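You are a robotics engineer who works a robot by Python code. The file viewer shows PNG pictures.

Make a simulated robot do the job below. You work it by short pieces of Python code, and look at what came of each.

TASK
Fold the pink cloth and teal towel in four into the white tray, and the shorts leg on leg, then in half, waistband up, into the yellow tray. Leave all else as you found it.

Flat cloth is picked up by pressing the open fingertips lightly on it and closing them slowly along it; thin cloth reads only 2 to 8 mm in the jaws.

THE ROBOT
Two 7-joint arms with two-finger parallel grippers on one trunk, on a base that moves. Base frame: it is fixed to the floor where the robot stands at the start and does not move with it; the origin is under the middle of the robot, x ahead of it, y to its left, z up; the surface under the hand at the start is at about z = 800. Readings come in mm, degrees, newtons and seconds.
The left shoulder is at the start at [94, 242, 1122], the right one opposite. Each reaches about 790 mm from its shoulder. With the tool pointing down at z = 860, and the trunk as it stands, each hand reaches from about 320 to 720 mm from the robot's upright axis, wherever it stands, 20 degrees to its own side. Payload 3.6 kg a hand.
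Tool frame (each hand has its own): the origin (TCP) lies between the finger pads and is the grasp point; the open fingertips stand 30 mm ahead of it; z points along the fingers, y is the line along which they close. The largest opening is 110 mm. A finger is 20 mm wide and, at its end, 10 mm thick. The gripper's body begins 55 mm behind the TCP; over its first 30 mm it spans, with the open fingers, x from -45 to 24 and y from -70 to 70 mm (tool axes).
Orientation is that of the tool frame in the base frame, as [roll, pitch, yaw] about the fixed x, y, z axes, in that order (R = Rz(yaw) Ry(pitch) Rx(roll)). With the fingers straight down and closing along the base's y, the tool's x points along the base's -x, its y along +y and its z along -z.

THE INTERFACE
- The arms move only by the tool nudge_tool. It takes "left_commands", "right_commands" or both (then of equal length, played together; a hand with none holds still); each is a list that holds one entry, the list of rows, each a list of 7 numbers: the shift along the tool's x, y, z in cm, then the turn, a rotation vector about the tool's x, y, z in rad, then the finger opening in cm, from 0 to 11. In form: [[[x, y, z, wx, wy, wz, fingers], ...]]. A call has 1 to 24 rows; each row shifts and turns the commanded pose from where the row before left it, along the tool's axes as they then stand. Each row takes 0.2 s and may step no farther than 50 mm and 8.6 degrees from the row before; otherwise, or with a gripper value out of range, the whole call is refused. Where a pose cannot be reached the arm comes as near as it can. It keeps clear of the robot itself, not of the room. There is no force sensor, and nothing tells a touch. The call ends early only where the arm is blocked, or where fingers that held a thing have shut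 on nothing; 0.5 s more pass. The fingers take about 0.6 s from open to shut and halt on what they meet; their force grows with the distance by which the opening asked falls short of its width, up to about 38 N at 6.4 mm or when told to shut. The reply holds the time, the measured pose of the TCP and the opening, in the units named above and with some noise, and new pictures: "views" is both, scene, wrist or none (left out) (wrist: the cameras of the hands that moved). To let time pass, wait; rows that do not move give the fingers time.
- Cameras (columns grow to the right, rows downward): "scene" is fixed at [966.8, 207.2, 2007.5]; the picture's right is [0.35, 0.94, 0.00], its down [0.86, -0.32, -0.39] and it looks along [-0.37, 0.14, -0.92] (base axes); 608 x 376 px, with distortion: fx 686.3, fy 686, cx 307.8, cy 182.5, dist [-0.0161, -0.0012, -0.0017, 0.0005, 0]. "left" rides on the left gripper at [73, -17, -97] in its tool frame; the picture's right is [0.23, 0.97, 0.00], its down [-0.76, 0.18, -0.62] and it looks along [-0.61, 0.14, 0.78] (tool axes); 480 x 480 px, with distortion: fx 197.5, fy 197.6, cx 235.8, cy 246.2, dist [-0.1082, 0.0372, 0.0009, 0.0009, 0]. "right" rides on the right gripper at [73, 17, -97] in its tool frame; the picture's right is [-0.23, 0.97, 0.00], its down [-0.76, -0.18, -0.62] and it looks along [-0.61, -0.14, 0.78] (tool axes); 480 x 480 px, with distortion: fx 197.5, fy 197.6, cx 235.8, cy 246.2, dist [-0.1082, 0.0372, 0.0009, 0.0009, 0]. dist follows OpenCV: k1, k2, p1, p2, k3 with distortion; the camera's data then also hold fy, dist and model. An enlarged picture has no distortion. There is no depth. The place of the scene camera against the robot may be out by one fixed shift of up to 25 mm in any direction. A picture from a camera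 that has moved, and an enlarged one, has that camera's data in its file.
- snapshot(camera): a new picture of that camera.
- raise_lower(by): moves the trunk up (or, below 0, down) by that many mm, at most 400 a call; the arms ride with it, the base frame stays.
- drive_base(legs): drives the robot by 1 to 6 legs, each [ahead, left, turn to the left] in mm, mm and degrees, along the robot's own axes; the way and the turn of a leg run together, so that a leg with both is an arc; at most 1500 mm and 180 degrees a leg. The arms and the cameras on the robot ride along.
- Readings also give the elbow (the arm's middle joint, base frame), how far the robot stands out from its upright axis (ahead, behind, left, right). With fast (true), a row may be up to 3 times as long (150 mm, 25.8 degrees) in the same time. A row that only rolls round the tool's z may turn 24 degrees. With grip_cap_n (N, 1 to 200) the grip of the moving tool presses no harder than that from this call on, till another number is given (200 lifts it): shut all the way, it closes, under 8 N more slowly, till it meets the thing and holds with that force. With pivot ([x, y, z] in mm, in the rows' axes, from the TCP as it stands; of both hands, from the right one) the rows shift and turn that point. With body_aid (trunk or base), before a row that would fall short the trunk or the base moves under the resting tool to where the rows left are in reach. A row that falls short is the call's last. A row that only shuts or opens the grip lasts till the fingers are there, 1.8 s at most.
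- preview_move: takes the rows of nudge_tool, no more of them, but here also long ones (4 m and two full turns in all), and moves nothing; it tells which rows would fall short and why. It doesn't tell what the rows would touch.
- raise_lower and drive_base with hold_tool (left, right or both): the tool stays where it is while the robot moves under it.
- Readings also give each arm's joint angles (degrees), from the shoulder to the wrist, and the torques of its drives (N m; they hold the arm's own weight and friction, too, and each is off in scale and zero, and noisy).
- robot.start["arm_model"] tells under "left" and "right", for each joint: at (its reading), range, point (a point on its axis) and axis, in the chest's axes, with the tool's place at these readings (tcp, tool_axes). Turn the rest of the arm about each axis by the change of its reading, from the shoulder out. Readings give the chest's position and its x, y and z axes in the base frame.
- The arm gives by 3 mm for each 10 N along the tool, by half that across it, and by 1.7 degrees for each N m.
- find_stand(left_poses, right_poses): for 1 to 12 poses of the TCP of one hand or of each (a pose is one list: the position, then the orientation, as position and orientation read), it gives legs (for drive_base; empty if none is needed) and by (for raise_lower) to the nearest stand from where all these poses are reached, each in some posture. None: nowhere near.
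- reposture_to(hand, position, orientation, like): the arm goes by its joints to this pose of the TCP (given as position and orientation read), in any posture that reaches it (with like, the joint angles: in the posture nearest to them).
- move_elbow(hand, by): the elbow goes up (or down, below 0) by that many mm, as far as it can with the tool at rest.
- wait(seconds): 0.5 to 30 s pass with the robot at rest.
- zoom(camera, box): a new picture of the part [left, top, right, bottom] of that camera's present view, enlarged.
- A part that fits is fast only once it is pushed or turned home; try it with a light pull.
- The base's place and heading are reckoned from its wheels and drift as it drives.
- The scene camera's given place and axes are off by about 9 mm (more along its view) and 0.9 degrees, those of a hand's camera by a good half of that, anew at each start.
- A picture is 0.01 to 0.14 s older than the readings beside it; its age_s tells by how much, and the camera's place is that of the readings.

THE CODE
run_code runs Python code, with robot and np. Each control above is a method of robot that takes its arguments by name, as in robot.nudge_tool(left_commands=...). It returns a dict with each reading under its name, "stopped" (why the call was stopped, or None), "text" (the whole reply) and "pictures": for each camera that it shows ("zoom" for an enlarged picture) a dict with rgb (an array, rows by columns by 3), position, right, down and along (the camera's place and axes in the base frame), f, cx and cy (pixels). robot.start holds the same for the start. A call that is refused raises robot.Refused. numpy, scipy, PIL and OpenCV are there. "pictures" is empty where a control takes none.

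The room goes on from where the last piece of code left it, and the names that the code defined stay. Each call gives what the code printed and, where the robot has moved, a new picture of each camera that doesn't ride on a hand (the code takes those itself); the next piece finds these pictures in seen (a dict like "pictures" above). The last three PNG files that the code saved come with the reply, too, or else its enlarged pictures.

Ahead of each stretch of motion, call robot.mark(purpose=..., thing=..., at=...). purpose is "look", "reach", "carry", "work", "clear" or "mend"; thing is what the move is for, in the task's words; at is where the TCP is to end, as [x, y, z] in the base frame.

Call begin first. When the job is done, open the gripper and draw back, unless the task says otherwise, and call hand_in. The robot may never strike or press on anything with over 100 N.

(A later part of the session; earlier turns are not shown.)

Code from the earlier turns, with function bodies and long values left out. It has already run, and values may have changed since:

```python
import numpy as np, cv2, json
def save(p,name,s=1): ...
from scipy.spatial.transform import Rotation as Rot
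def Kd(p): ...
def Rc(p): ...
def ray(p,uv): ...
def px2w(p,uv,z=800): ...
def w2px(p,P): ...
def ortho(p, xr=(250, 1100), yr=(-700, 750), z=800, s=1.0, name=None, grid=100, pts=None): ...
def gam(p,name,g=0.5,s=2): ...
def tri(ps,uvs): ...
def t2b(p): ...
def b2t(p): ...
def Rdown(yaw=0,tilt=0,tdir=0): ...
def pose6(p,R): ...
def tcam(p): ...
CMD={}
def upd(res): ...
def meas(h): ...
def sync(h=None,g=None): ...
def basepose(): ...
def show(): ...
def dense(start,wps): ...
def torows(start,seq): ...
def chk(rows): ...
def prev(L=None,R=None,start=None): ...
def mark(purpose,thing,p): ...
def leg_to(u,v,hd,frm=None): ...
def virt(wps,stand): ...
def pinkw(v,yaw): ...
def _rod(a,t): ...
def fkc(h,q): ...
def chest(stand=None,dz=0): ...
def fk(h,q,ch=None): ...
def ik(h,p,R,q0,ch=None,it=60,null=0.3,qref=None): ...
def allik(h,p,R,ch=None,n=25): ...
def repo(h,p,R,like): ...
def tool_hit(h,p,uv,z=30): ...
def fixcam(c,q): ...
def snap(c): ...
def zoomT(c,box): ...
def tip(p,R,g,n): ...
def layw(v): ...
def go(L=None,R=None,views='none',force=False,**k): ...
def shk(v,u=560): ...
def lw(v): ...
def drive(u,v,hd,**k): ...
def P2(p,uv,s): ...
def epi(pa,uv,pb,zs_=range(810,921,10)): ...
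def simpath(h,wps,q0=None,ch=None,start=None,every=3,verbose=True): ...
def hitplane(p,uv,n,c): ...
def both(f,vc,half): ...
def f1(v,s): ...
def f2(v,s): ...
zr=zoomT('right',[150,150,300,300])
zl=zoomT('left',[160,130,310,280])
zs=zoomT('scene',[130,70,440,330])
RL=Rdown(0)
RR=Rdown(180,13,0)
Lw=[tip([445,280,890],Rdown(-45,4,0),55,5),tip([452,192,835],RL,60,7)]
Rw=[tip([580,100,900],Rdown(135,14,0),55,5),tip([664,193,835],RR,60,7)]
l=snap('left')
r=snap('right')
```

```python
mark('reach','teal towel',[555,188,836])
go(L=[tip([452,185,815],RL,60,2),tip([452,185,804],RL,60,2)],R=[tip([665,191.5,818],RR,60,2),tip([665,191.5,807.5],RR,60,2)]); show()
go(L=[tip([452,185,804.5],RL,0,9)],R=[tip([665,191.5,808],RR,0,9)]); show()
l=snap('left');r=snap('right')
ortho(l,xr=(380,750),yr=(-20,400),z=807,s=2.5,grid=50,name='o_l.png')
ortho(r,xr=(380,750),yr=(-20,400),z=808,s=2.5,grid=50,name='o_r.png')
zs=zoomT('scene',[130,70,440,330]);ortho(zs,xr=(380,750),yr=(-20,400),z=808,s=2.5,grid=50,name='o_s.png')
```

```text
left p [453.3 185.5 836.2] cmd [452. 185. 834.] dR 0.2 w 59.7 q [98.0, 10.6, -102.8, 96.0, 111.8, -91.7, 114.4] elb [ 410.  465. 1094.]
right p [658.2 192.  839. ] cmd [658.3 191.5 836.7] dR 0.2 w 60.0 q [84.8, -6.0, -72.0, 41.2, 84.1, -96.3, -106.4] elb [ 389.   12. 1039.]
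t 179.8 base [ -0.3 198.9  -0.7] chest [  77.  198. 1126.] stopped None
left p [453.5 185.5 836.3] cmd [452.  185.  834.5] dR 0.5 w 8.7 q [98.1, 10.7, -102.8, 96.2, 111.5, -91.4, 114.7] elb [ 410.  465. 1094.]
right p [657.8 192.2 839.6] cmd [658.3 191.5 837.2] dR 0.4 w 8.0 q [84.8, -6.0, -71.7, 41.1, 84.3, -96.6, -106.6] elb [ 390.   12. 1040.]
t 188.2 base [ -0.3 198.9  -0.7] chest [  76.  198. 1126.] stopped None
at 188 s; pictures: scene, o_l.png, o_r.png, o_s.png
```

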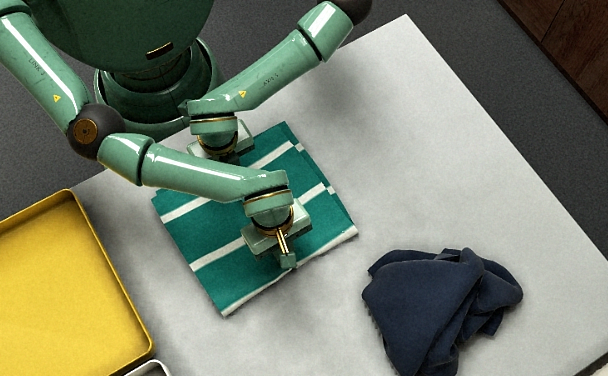

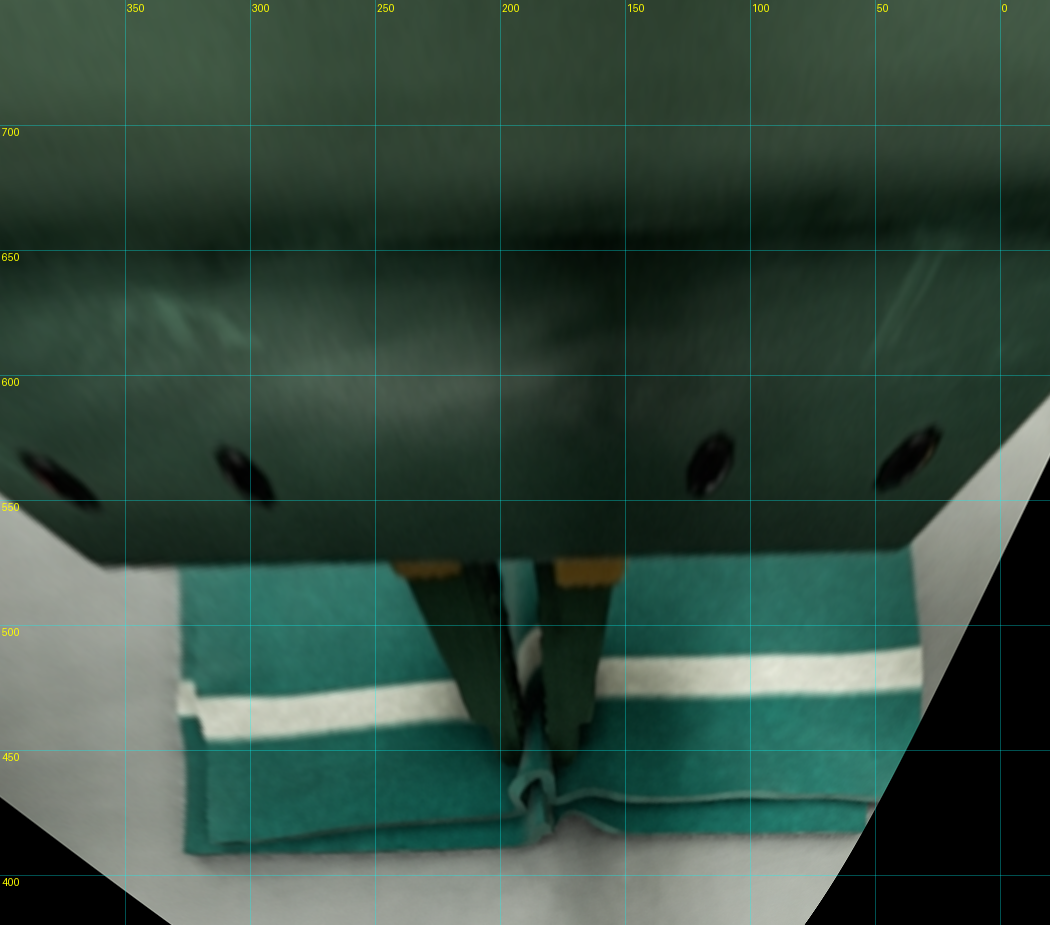

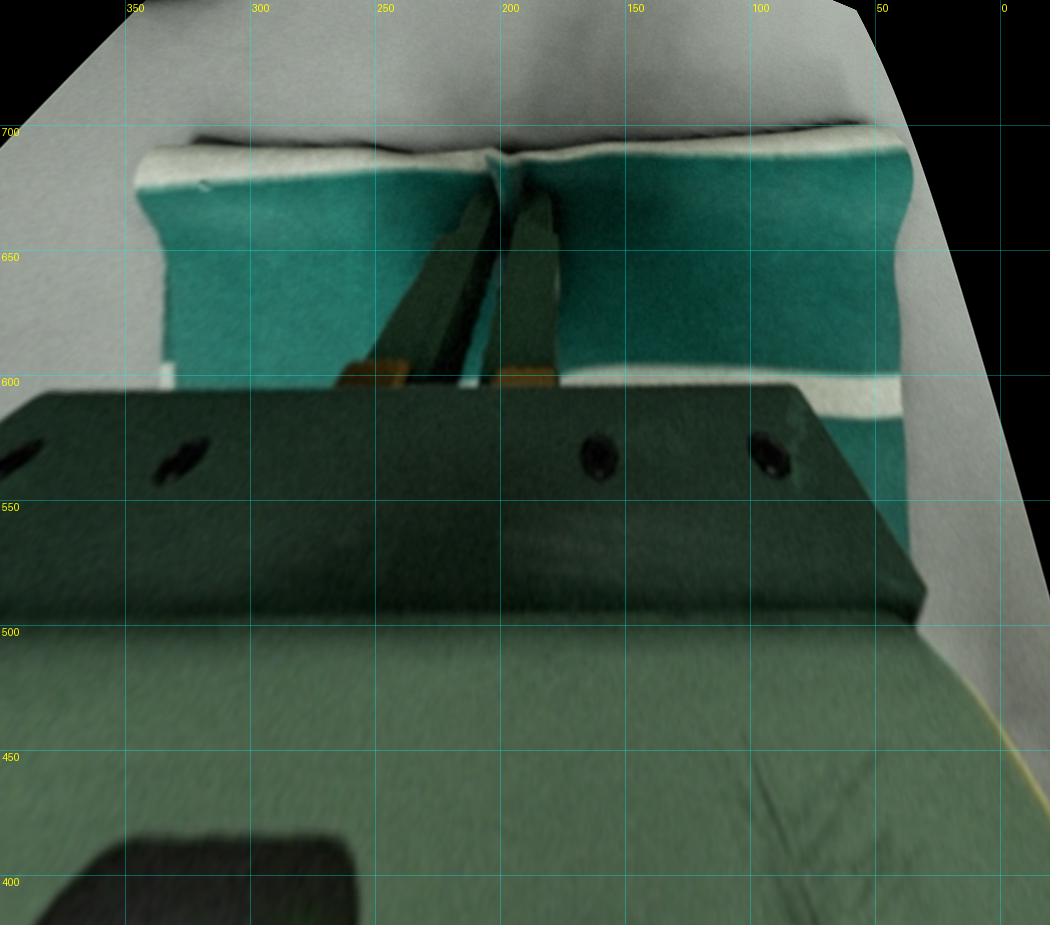

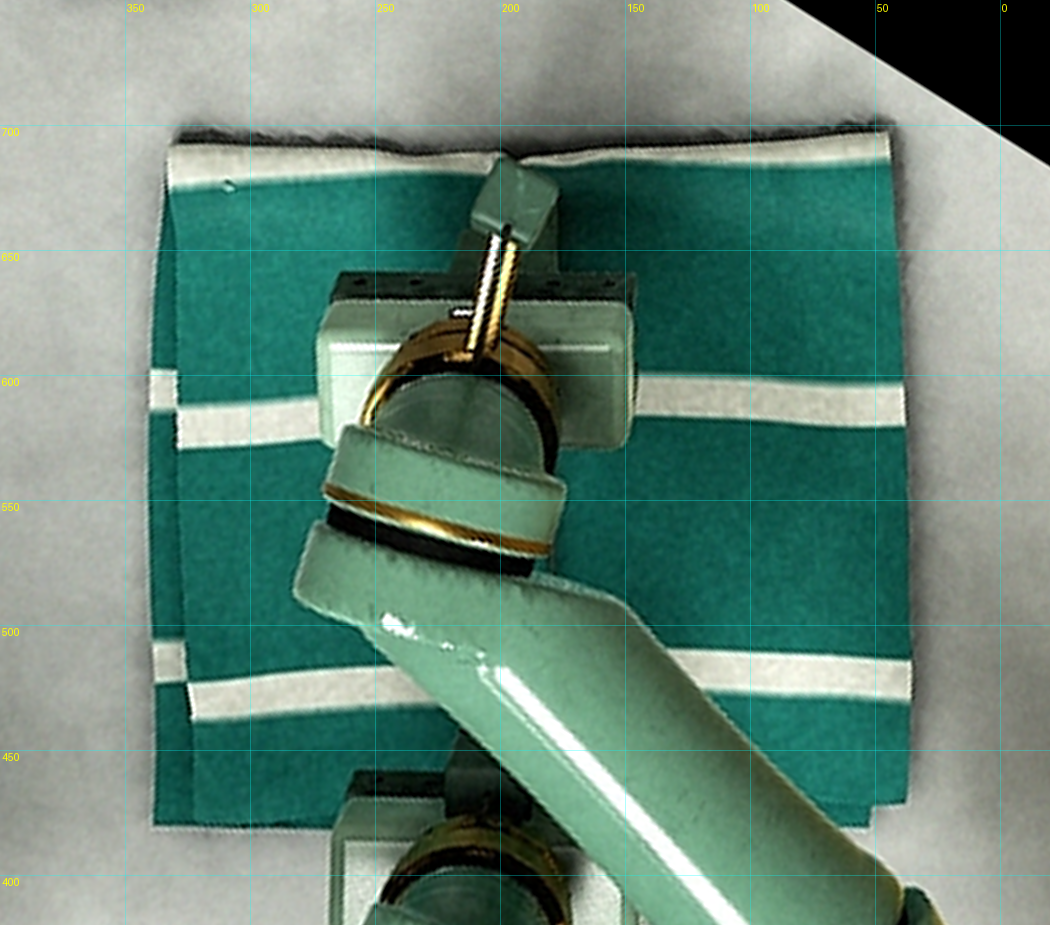

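```python
def tippos(h): return CMD[h][0]+30*CMD[h][1][:,2]
def grabframe():
    a,b=tippos('left'),tippos('right'); c=(a+b)/2; c[2]=(a[2]+b[2])/2
    return dict(L=(a-c,CMD['left'][1]),R=(b-c,CMD['right'][1]))
def rigid(G,steps):
    """steps: (centre, yaw change, tilt, tdir, n[, grip[, spread]])"""
    out={'L':[],'R':[]}
    for s in steps:
        c,yaw,tilt,tdir,n=s[:5]; g=s[5] if len(s)>5 else 0; k=s[6] if len(s)>6 else 1
        d=np.array([np.cos(np.radians(tdir)),np.sin(np.radians(tdir)),0])
        Q=Rot.from_rotvec(np.cross([0,0,-1.],d)*np.radians(tilt)).as_matrix()@Rot.from_euler('z',yaw,degrees=True).as_matrix()
        for h in'LR': out[h].append(tip(np.array(c)+Q@G[h][0]*k,Q@G[h][1],g,n))
    return out['L'],out['R']
G=grabframe(); print(G['L'][0],G['R'][0])
Y=-90-np.degrees(np.arctan2(6.5,213))
Lw,Rw=rigid(G,[([550,188,880],0,0,0,3),([535,190,975],-8,0,0,4),([535,195,1020],-36,4,-30,4),([550,200,1040],-64,10,-15,4),([570,200,1045],Y,18,0,4)])
prev(Lw,Rw)
mark('work','teal towel',[560,200,1070])
go(L=Lw,R=Rw); show()
zs=zoomT('scene',[130,50,440,330]); save(zs,'z1.png',2)
l=snap('left'); save(l,'left.png',1.5); r=snap('right'); save(r,'right.png',1.5)
```

```text
[-106.5    -3.25   -1.75] [106.5    3.25   1.75]
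left (19, np.float64(27.6), np.float64(7.4))
right (19, np.float64(26.3), np.float64(7.4))
every row is in reach
left p [ 562.5  305.8 1072.2] cmd [ 561.3  306.5 1071.9] dR 0.4 w 8.4 q [104.1, 26.3, -68.4, 95.7, 126.6, -133.7, 23.4] elb [ 391.  549. 1144.]
right p [ 560.1  101.8 1075.2] cmd [ 560.6  100.2 1074.5] dR 0.5 w 6.8 q [122.6, 18.0, -94.0, 88.7, 130.9, -122.4, 23.5] elb [ 378. -116. 1228.]
t 192.5 base [ -0.3 198.9  -0.7] chest [  77.  198. 1126.] stopped None
at 194 s; pictures: scene, z1.png, left.png, right.png
```

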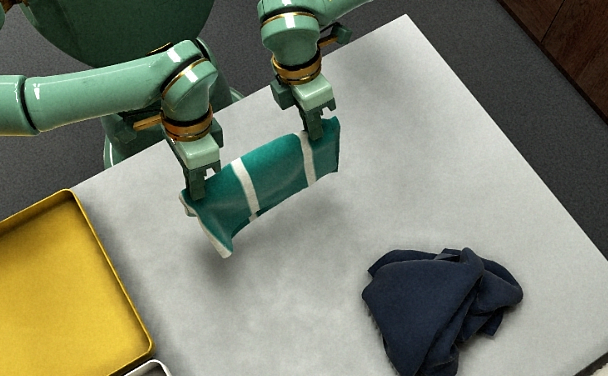

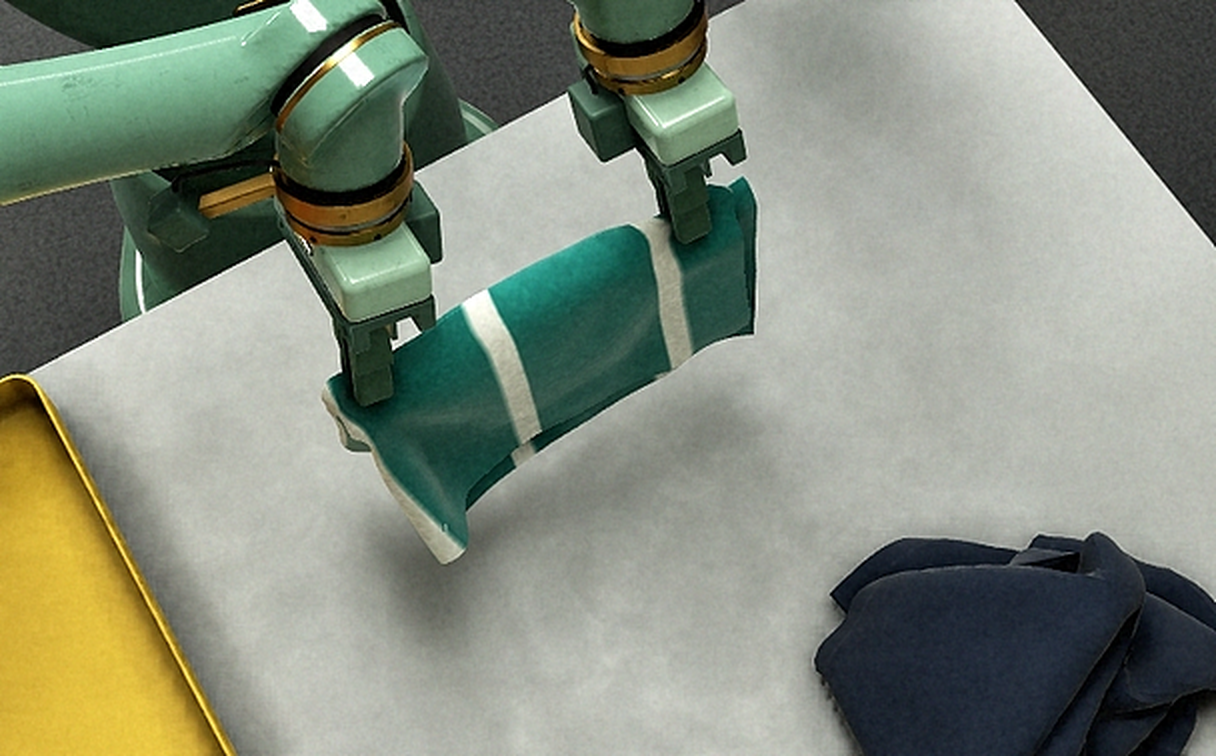

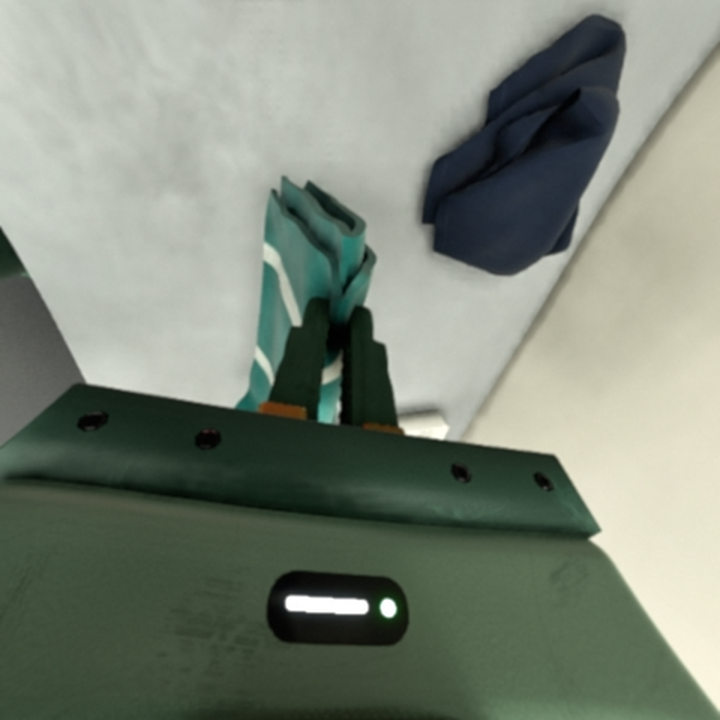

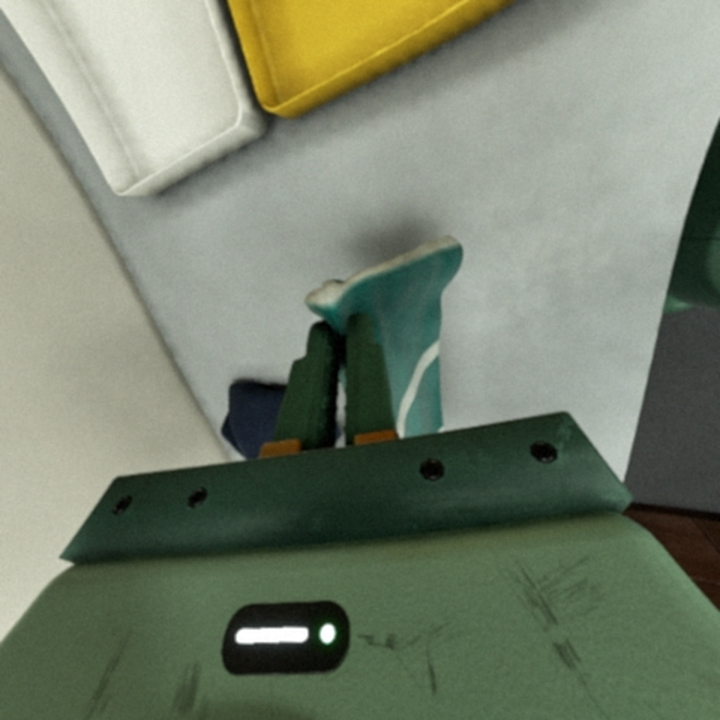

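```python
mark('carry','teal towel',[720,-160,1070])
b0=basepose(); L0,R0=[list(CMD[h]) for h in('left','right')]
drive(160,-160,0); show()
l=snap('left'); save(l,'left.png',1.5); r=snap('right'); save(r,'right.png',1.5)
ortho(r,xr=(600,1050),yr=(-500,0),z=812,s=2,grid=50,name='o_r.png')
```

```text
left p [ 713.5  -52.4 1072.7] cmd [ 713.5  -52.4 1072.7] dR 0.0 w 8.4 q [104.0, 26.3, -68.4, 95.8, 126.4, -133.7, 23.4] elb [ 541.  189. 1143.]
right p [ 713.9 -256.4 1075.8] cmd [ 713.9 -256.4 1075.8] dR 0.0 w 6.8 q [122.6, 18.0, -93.9, 88.6, 131.0, -122.4, 23.4] elb [ 535. -476. 1228.]
t 196.9 base [ 155.4 -167.8   -0.2] chest [ 229. -165. 1126.] stopped None
at 197 s; pictures: scene, left.png, right.png, o_r.png
```

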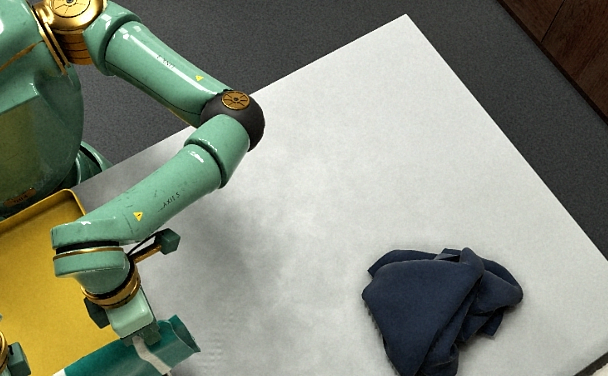

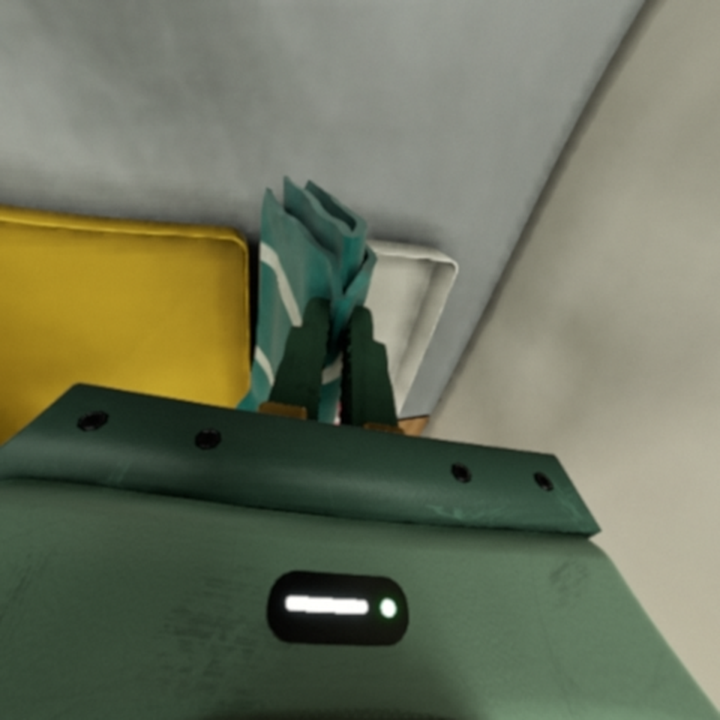

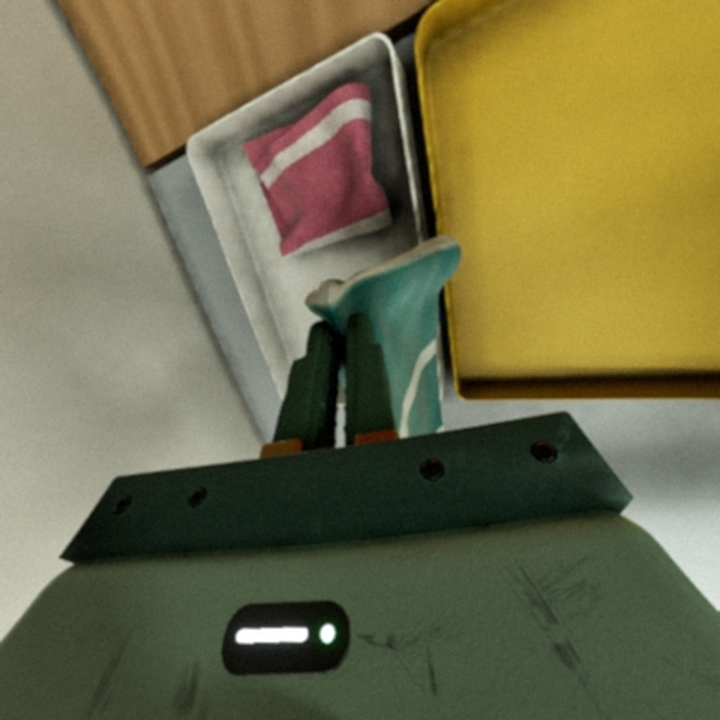

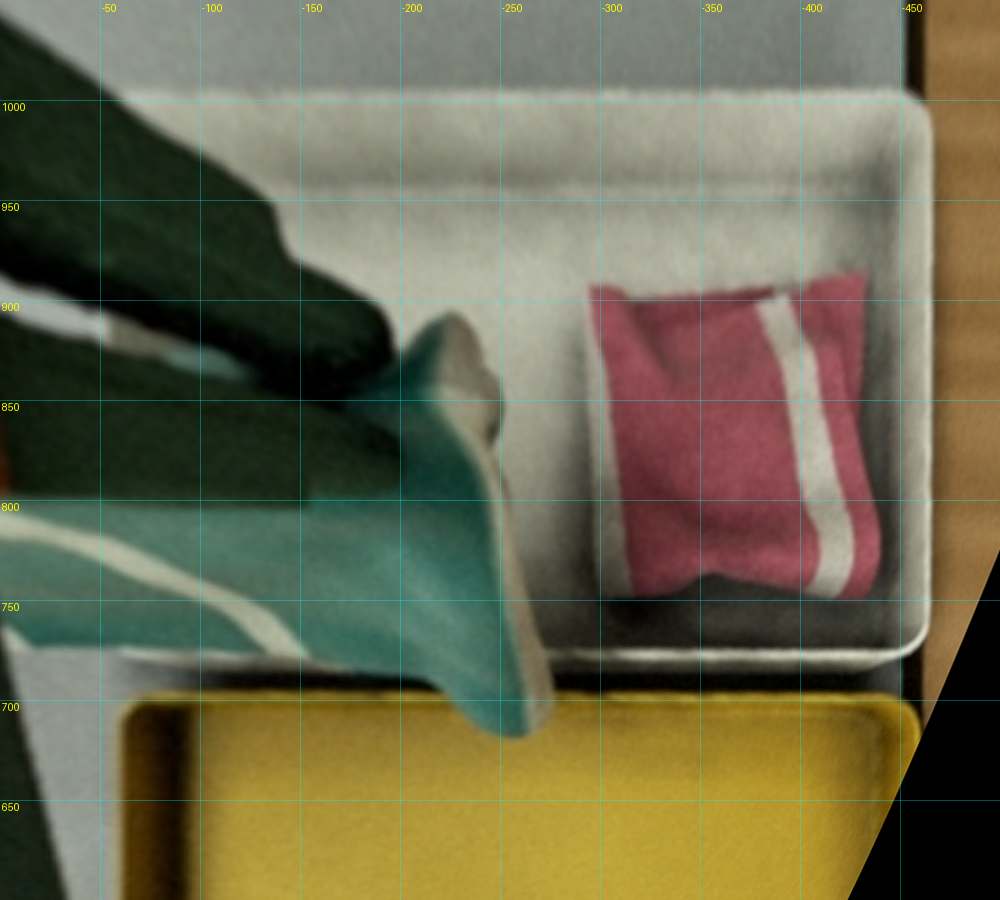

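```python
VT=-231
Lw,Rw=rigid(G,[([830,-205,1040],Y,32,0,4),([915,VT,1000],Y,46,0,5)])
prev(Lw,Rw)
mark('carry','teal towel',[893,VT,1020])
go(L=Lw,R=Rw); show()
l=snap('left'); save(l,'left.png',2); r=snap('right'); save(r,'right.png',2)
ortho(l,xr=(650,1050),yr=(-400,50),z=848,s=2,grid=50,name='o_l.png')
```

```text
left (9, np.float64(32.0), np.float64(3.6))
right (9, np.float64(31.9), np.float64(3.5))
every row is in reach
left p [ 894.2 -124.9 1019.5] cmd [ 894.7 -124.5 1019.6] dR 0.7 w 8.4 q [92.9, 5.0, -65.2, 60.6, 61.8, -90.5, -15.0] elb [ 560.   76. 1085.]
right p [ 892.8 -328.3 1021.5] cmd [ 892.9 -330.8 1021.7] dR 0.5 w 6.8 q [104.5, 19.7, -88.4, 69.2, 74.4, -90.5, -2.3] elb [ 551. -486. 1136.]
t 201.2 base [ 155.4 -167.5   -0.2] chest [ 230. -165. 1126.] stopped None
at 202 s; pictures: scene, left.png, right.png, o_l.png
```

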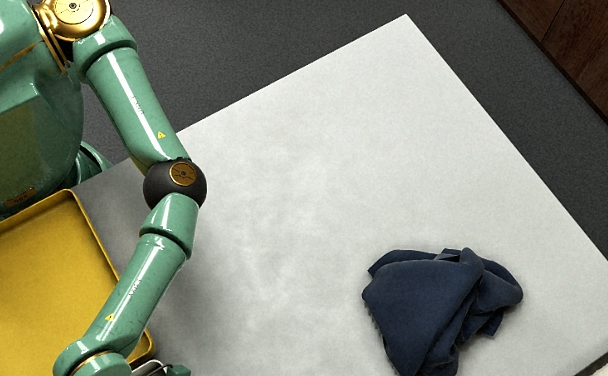

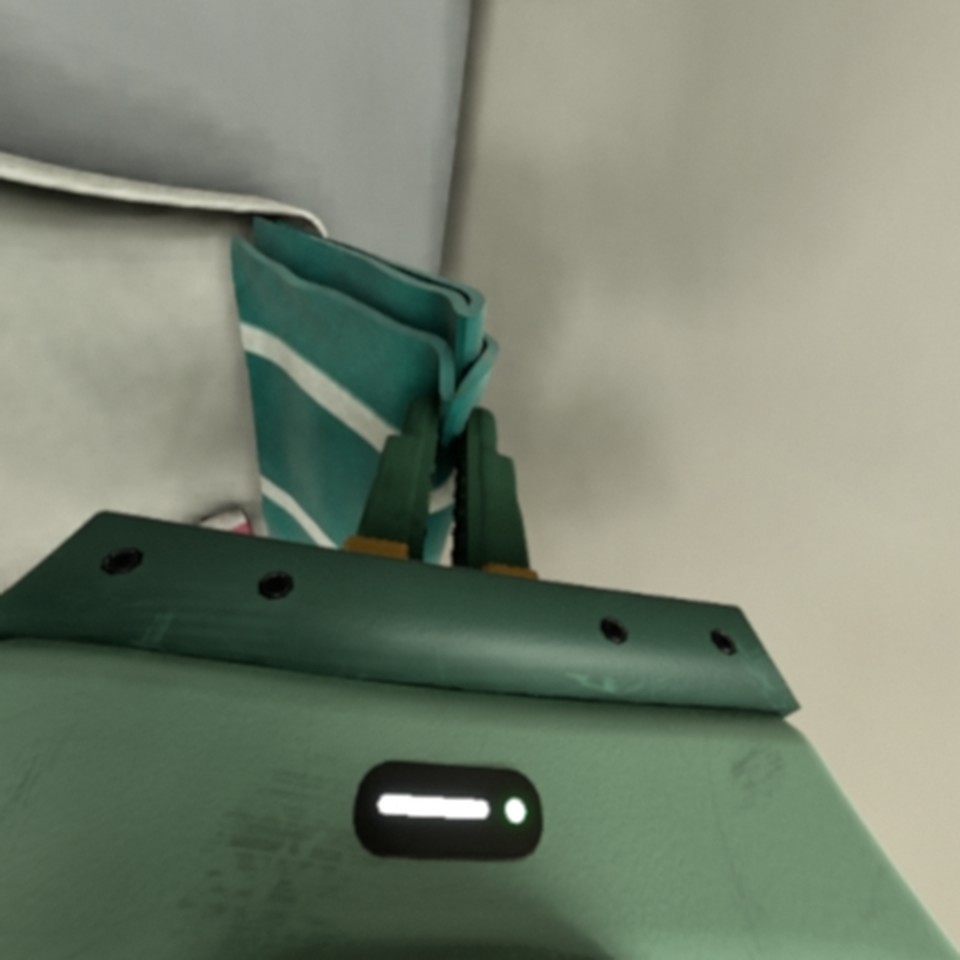

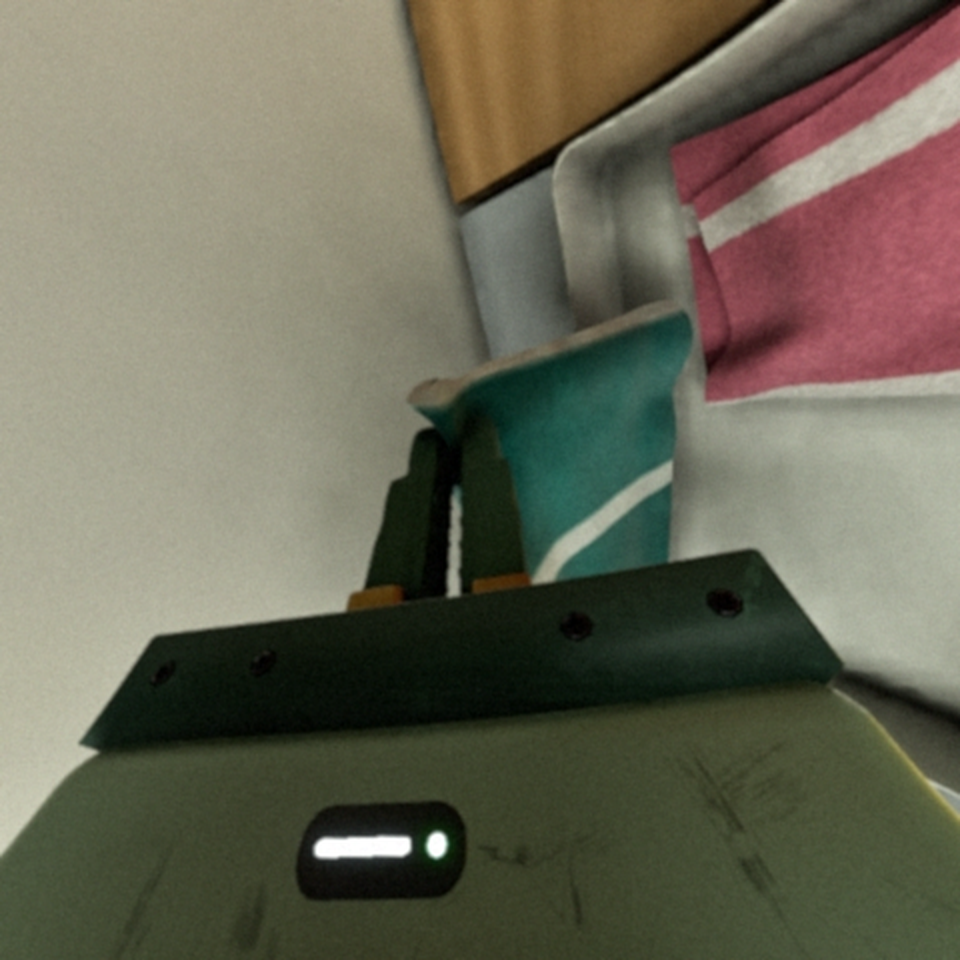

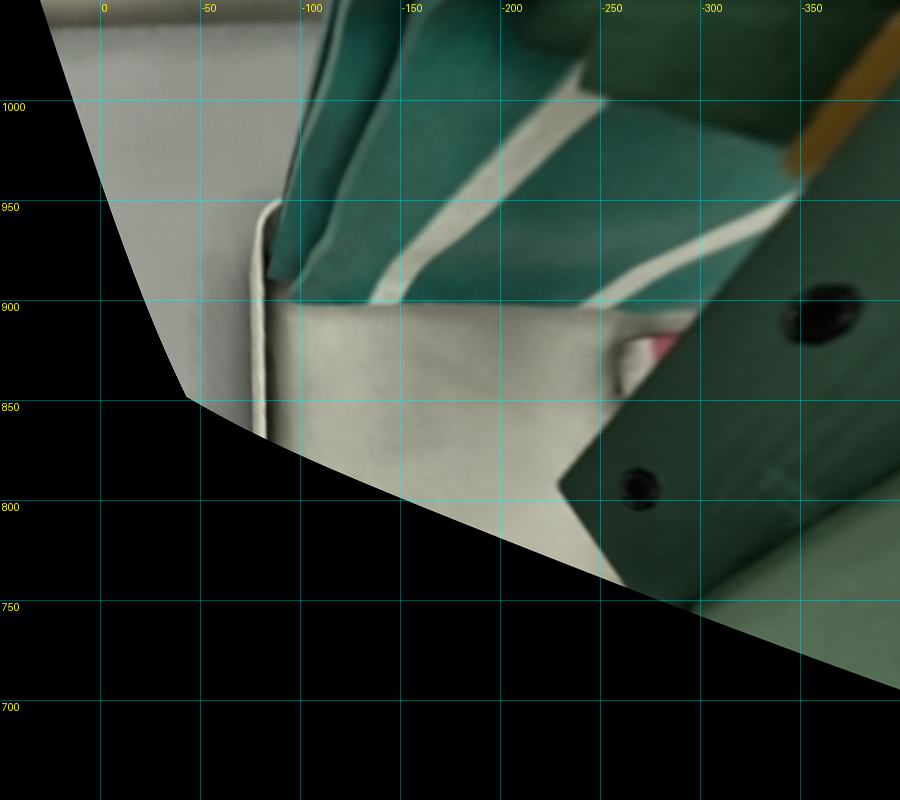

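```python
VT=-237
Lw,Rw=rigid(G,[([930,VT,975],Y,46,0,2),([922,VT,945],Y,46,0,2),([878,VT,902],Y,42,0,3),([830,VT,862],Y,36,0,3)])
def off(W,ds): return [(w[0]+np.array(d,float),)+tuple(w[1:]) for w,d in zip(W,ds)]
Lw=off(Lw,[[-4,0,0]]*4); Rw=off(Rw,[[4,2,0],[4,2,0],[4,2,5],[4,2,10]])
mark('carry','teal towel',[812,VT,888])
go(L=Lw,R=Rw); show()
l=snap('left'); save(l,'left.png',2); r=snap('right'); save(r,'right.png',2)
```

```text
left p [ 809.7 -130.2  884.9] cmd [ 809.4 -130.5  884.9] dR 0.4 w 8.4 q [77.3, 10.9, -68.6, 79.3, 61.2, -98.9, -0.7] elb [ 537.  108. 1001.]
right p [ 816.1 -333.8  897. ] cmd [ 816.  -334.8  897.2] dR 0.5 w 6.8 q [95.0, 27.0, -93.2, 86.3, 74.3, -94.3, 10.0] elb [ 537. -524. 1084.]
t 204.4 base [ 155.4 -167.5   -0.2] chest [ 230. -165. 1125.] stopped None
at 205 s; pictures: scene, left.png, right.png
```

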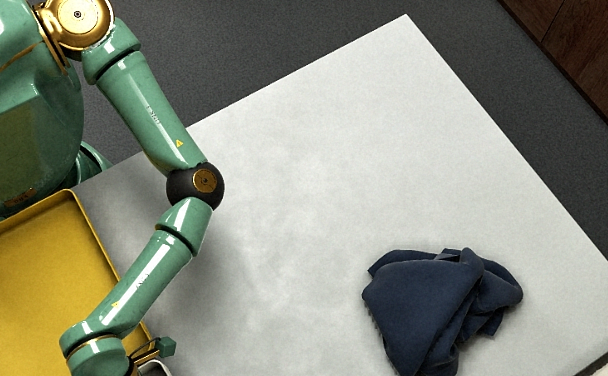

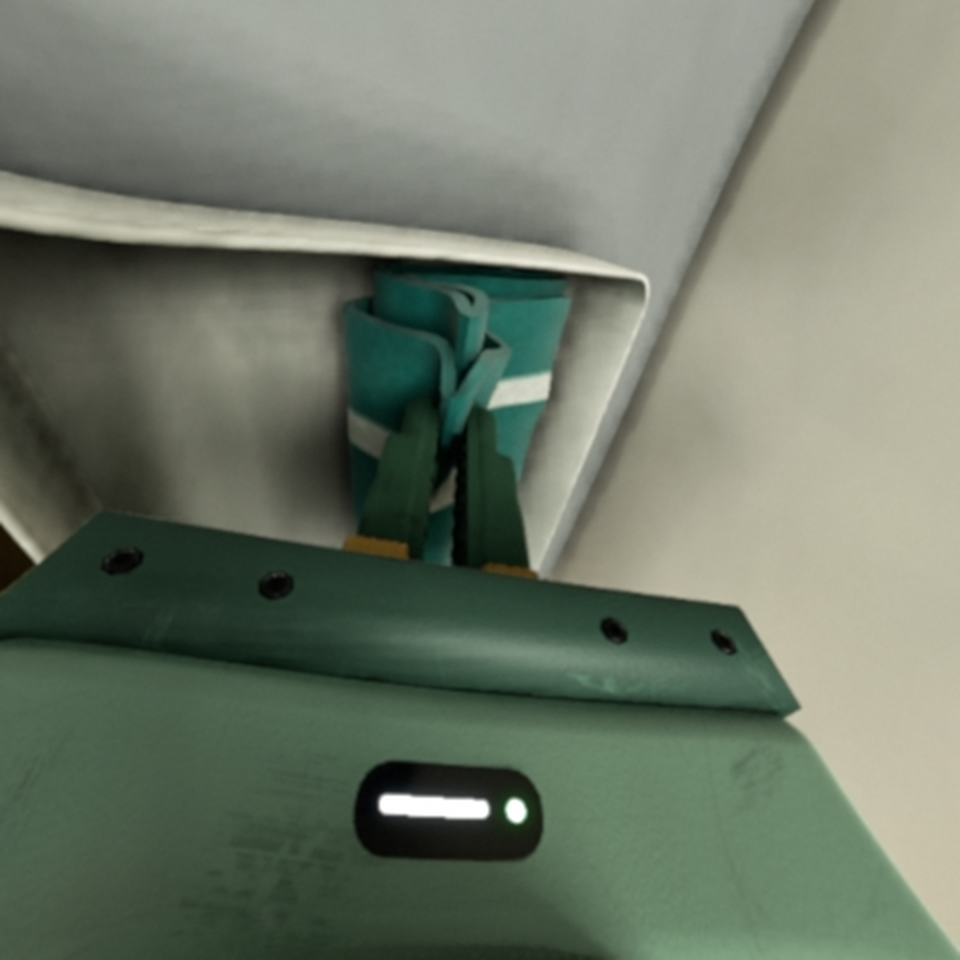

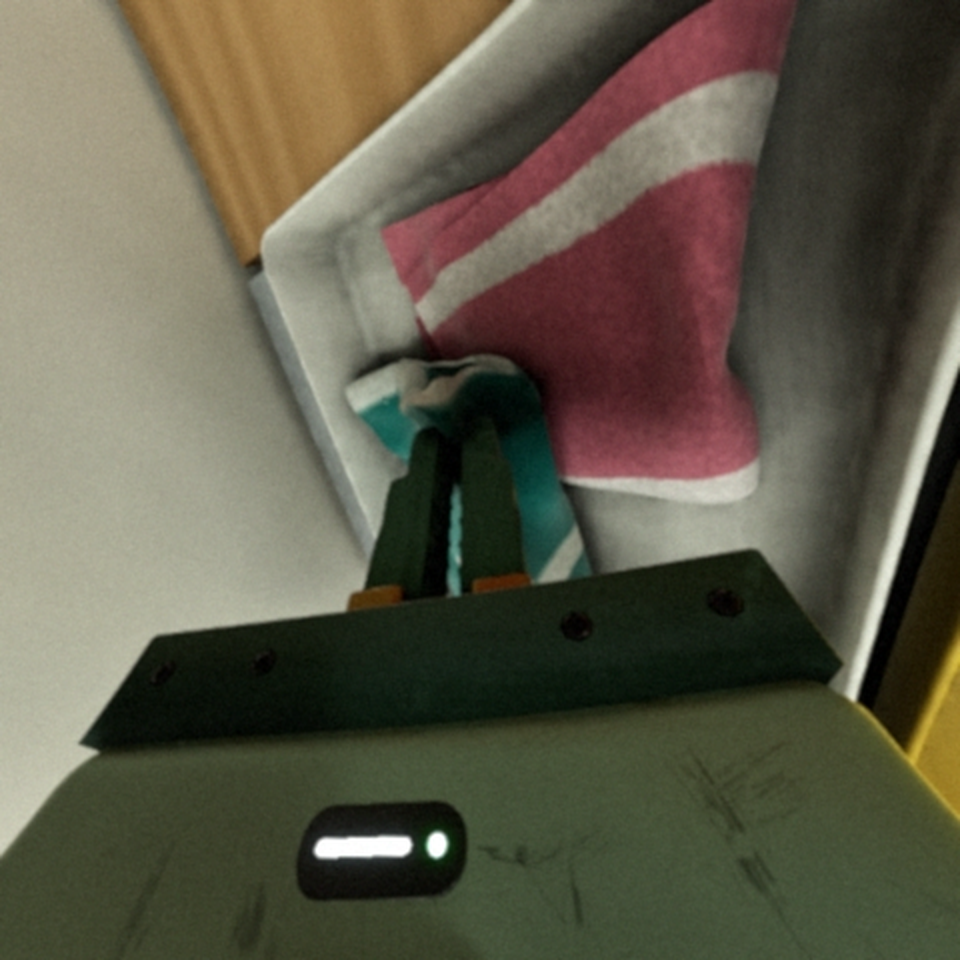

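```python
Lw,Rw=rigid(G,[([800,VT,842],Y,32,0,2),([774,VT,826],Y,28,0,3)])
Lw=off(Lw,[[-5,0,0]]*2); Rw=off(Rw,[[6,2,16],[6,2,22]])
mark('carry','teal towel',[760,VT,862])
go(L=Lw,R=Rw); show()
l=snap('left'); save(l,'left.png',2); r=snap('right'); save(r,'right.png',2)
```

```text
left p [ 755.7 -130.5  850.5] cmd [ 755.7 -130.5  850.9] dR 0.5 w 8.0 q [72.6, 13.3, -68.7, 87.3, 68.7, -107.0, 5.9] elb [524. 121. 978.]
right p [ 765.5 -333.5  875.3] cmd [ 765.6 -334.8  875.5] dR 0.5 w 6.8 q [94.3, 29.7, -94.3, 94.0, 83.0, -101.0, 15.0] elb [ 530. -537. 1081.]
t 206.0 base [ 155.4 -167.5   -0.2] chest [ 230. -165. 1125.] stopped None
at 206 s; pictures: scene, left.png, right.png
```

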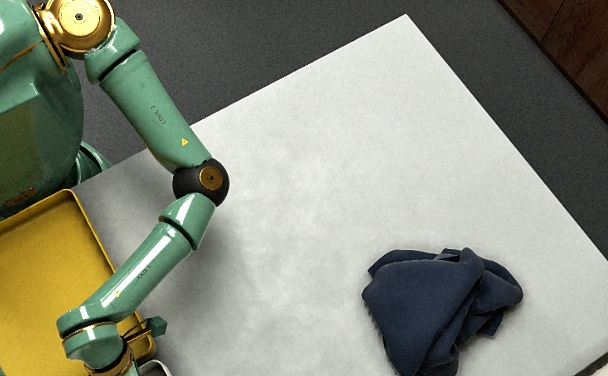

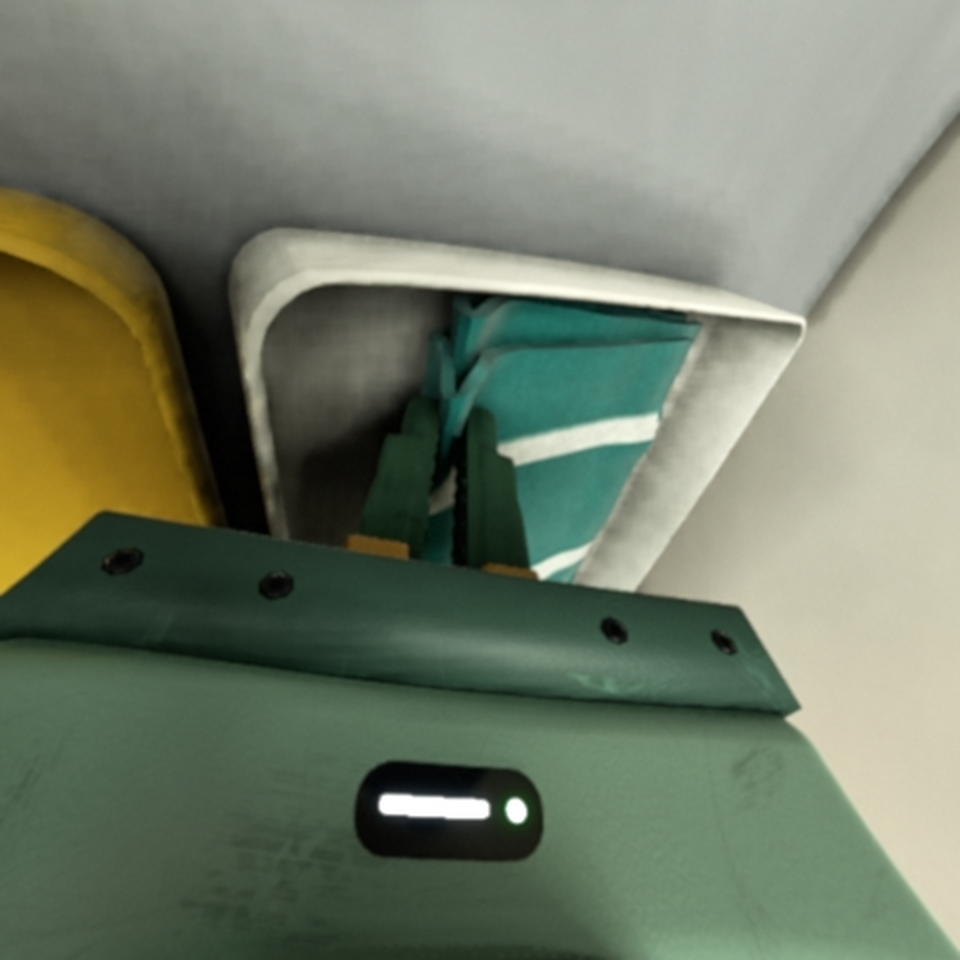

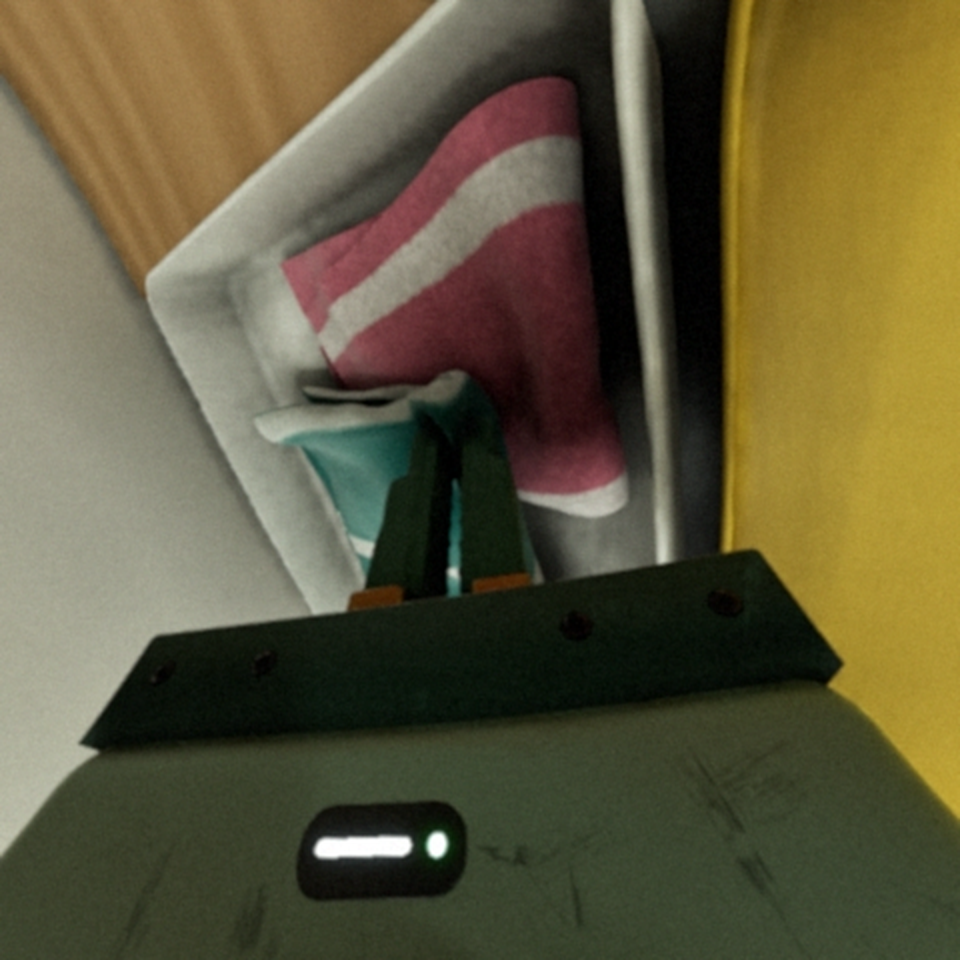

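```python
Lw,Rw=rigid(G,[([773,VT,832],Y,25,0,2,24),([762,VT,872],Y,20,0,3,30),([790,VT,990],Y,10,0,4,30,1.2)])
Lw=off(Lw,[[-5,0,0]]*3); Rw=off(Rw,[[6,2,22],[6,2,18],[0,0,0]])
mark('clear','teal towel',[785,VT,1020])
go(L=Lw,R=Rw); show()
l=snap('left'); save(l,'left.png',2); r=snap('right'); save(r,'right.png',2)
a=ortho(r,xr=(690,1010),yr=(-480,-40),z=825,s=2.5,grid=50,name='o_r.png')
```

```text
left p [ 779.8 -109.6 1016.7] cmd [ 780.2 -109.1 1017.5] dR 0.1 w 31.2 q [96.4, 7.5, -62.0, 65.5, 113.9, -134.0, 8.6] elb [ 562.   91. 1105.]
right p [ 784.2 -358.1 1020.8] cmd [ 784.8 -358.1 1020.9] dR 0.3 w 30.8 q [111.4, 24.3, -90.1, 72.3, 123.9, -123.1, 1.4] elb [ 540. -510. 1170.]
t 209.0 base [ 155.4 -167.5   -0.2] chest [ 230. -165. 1125.] stopped None
at 209 s; pictures: scene, left.png, right.png, o_r.png
```

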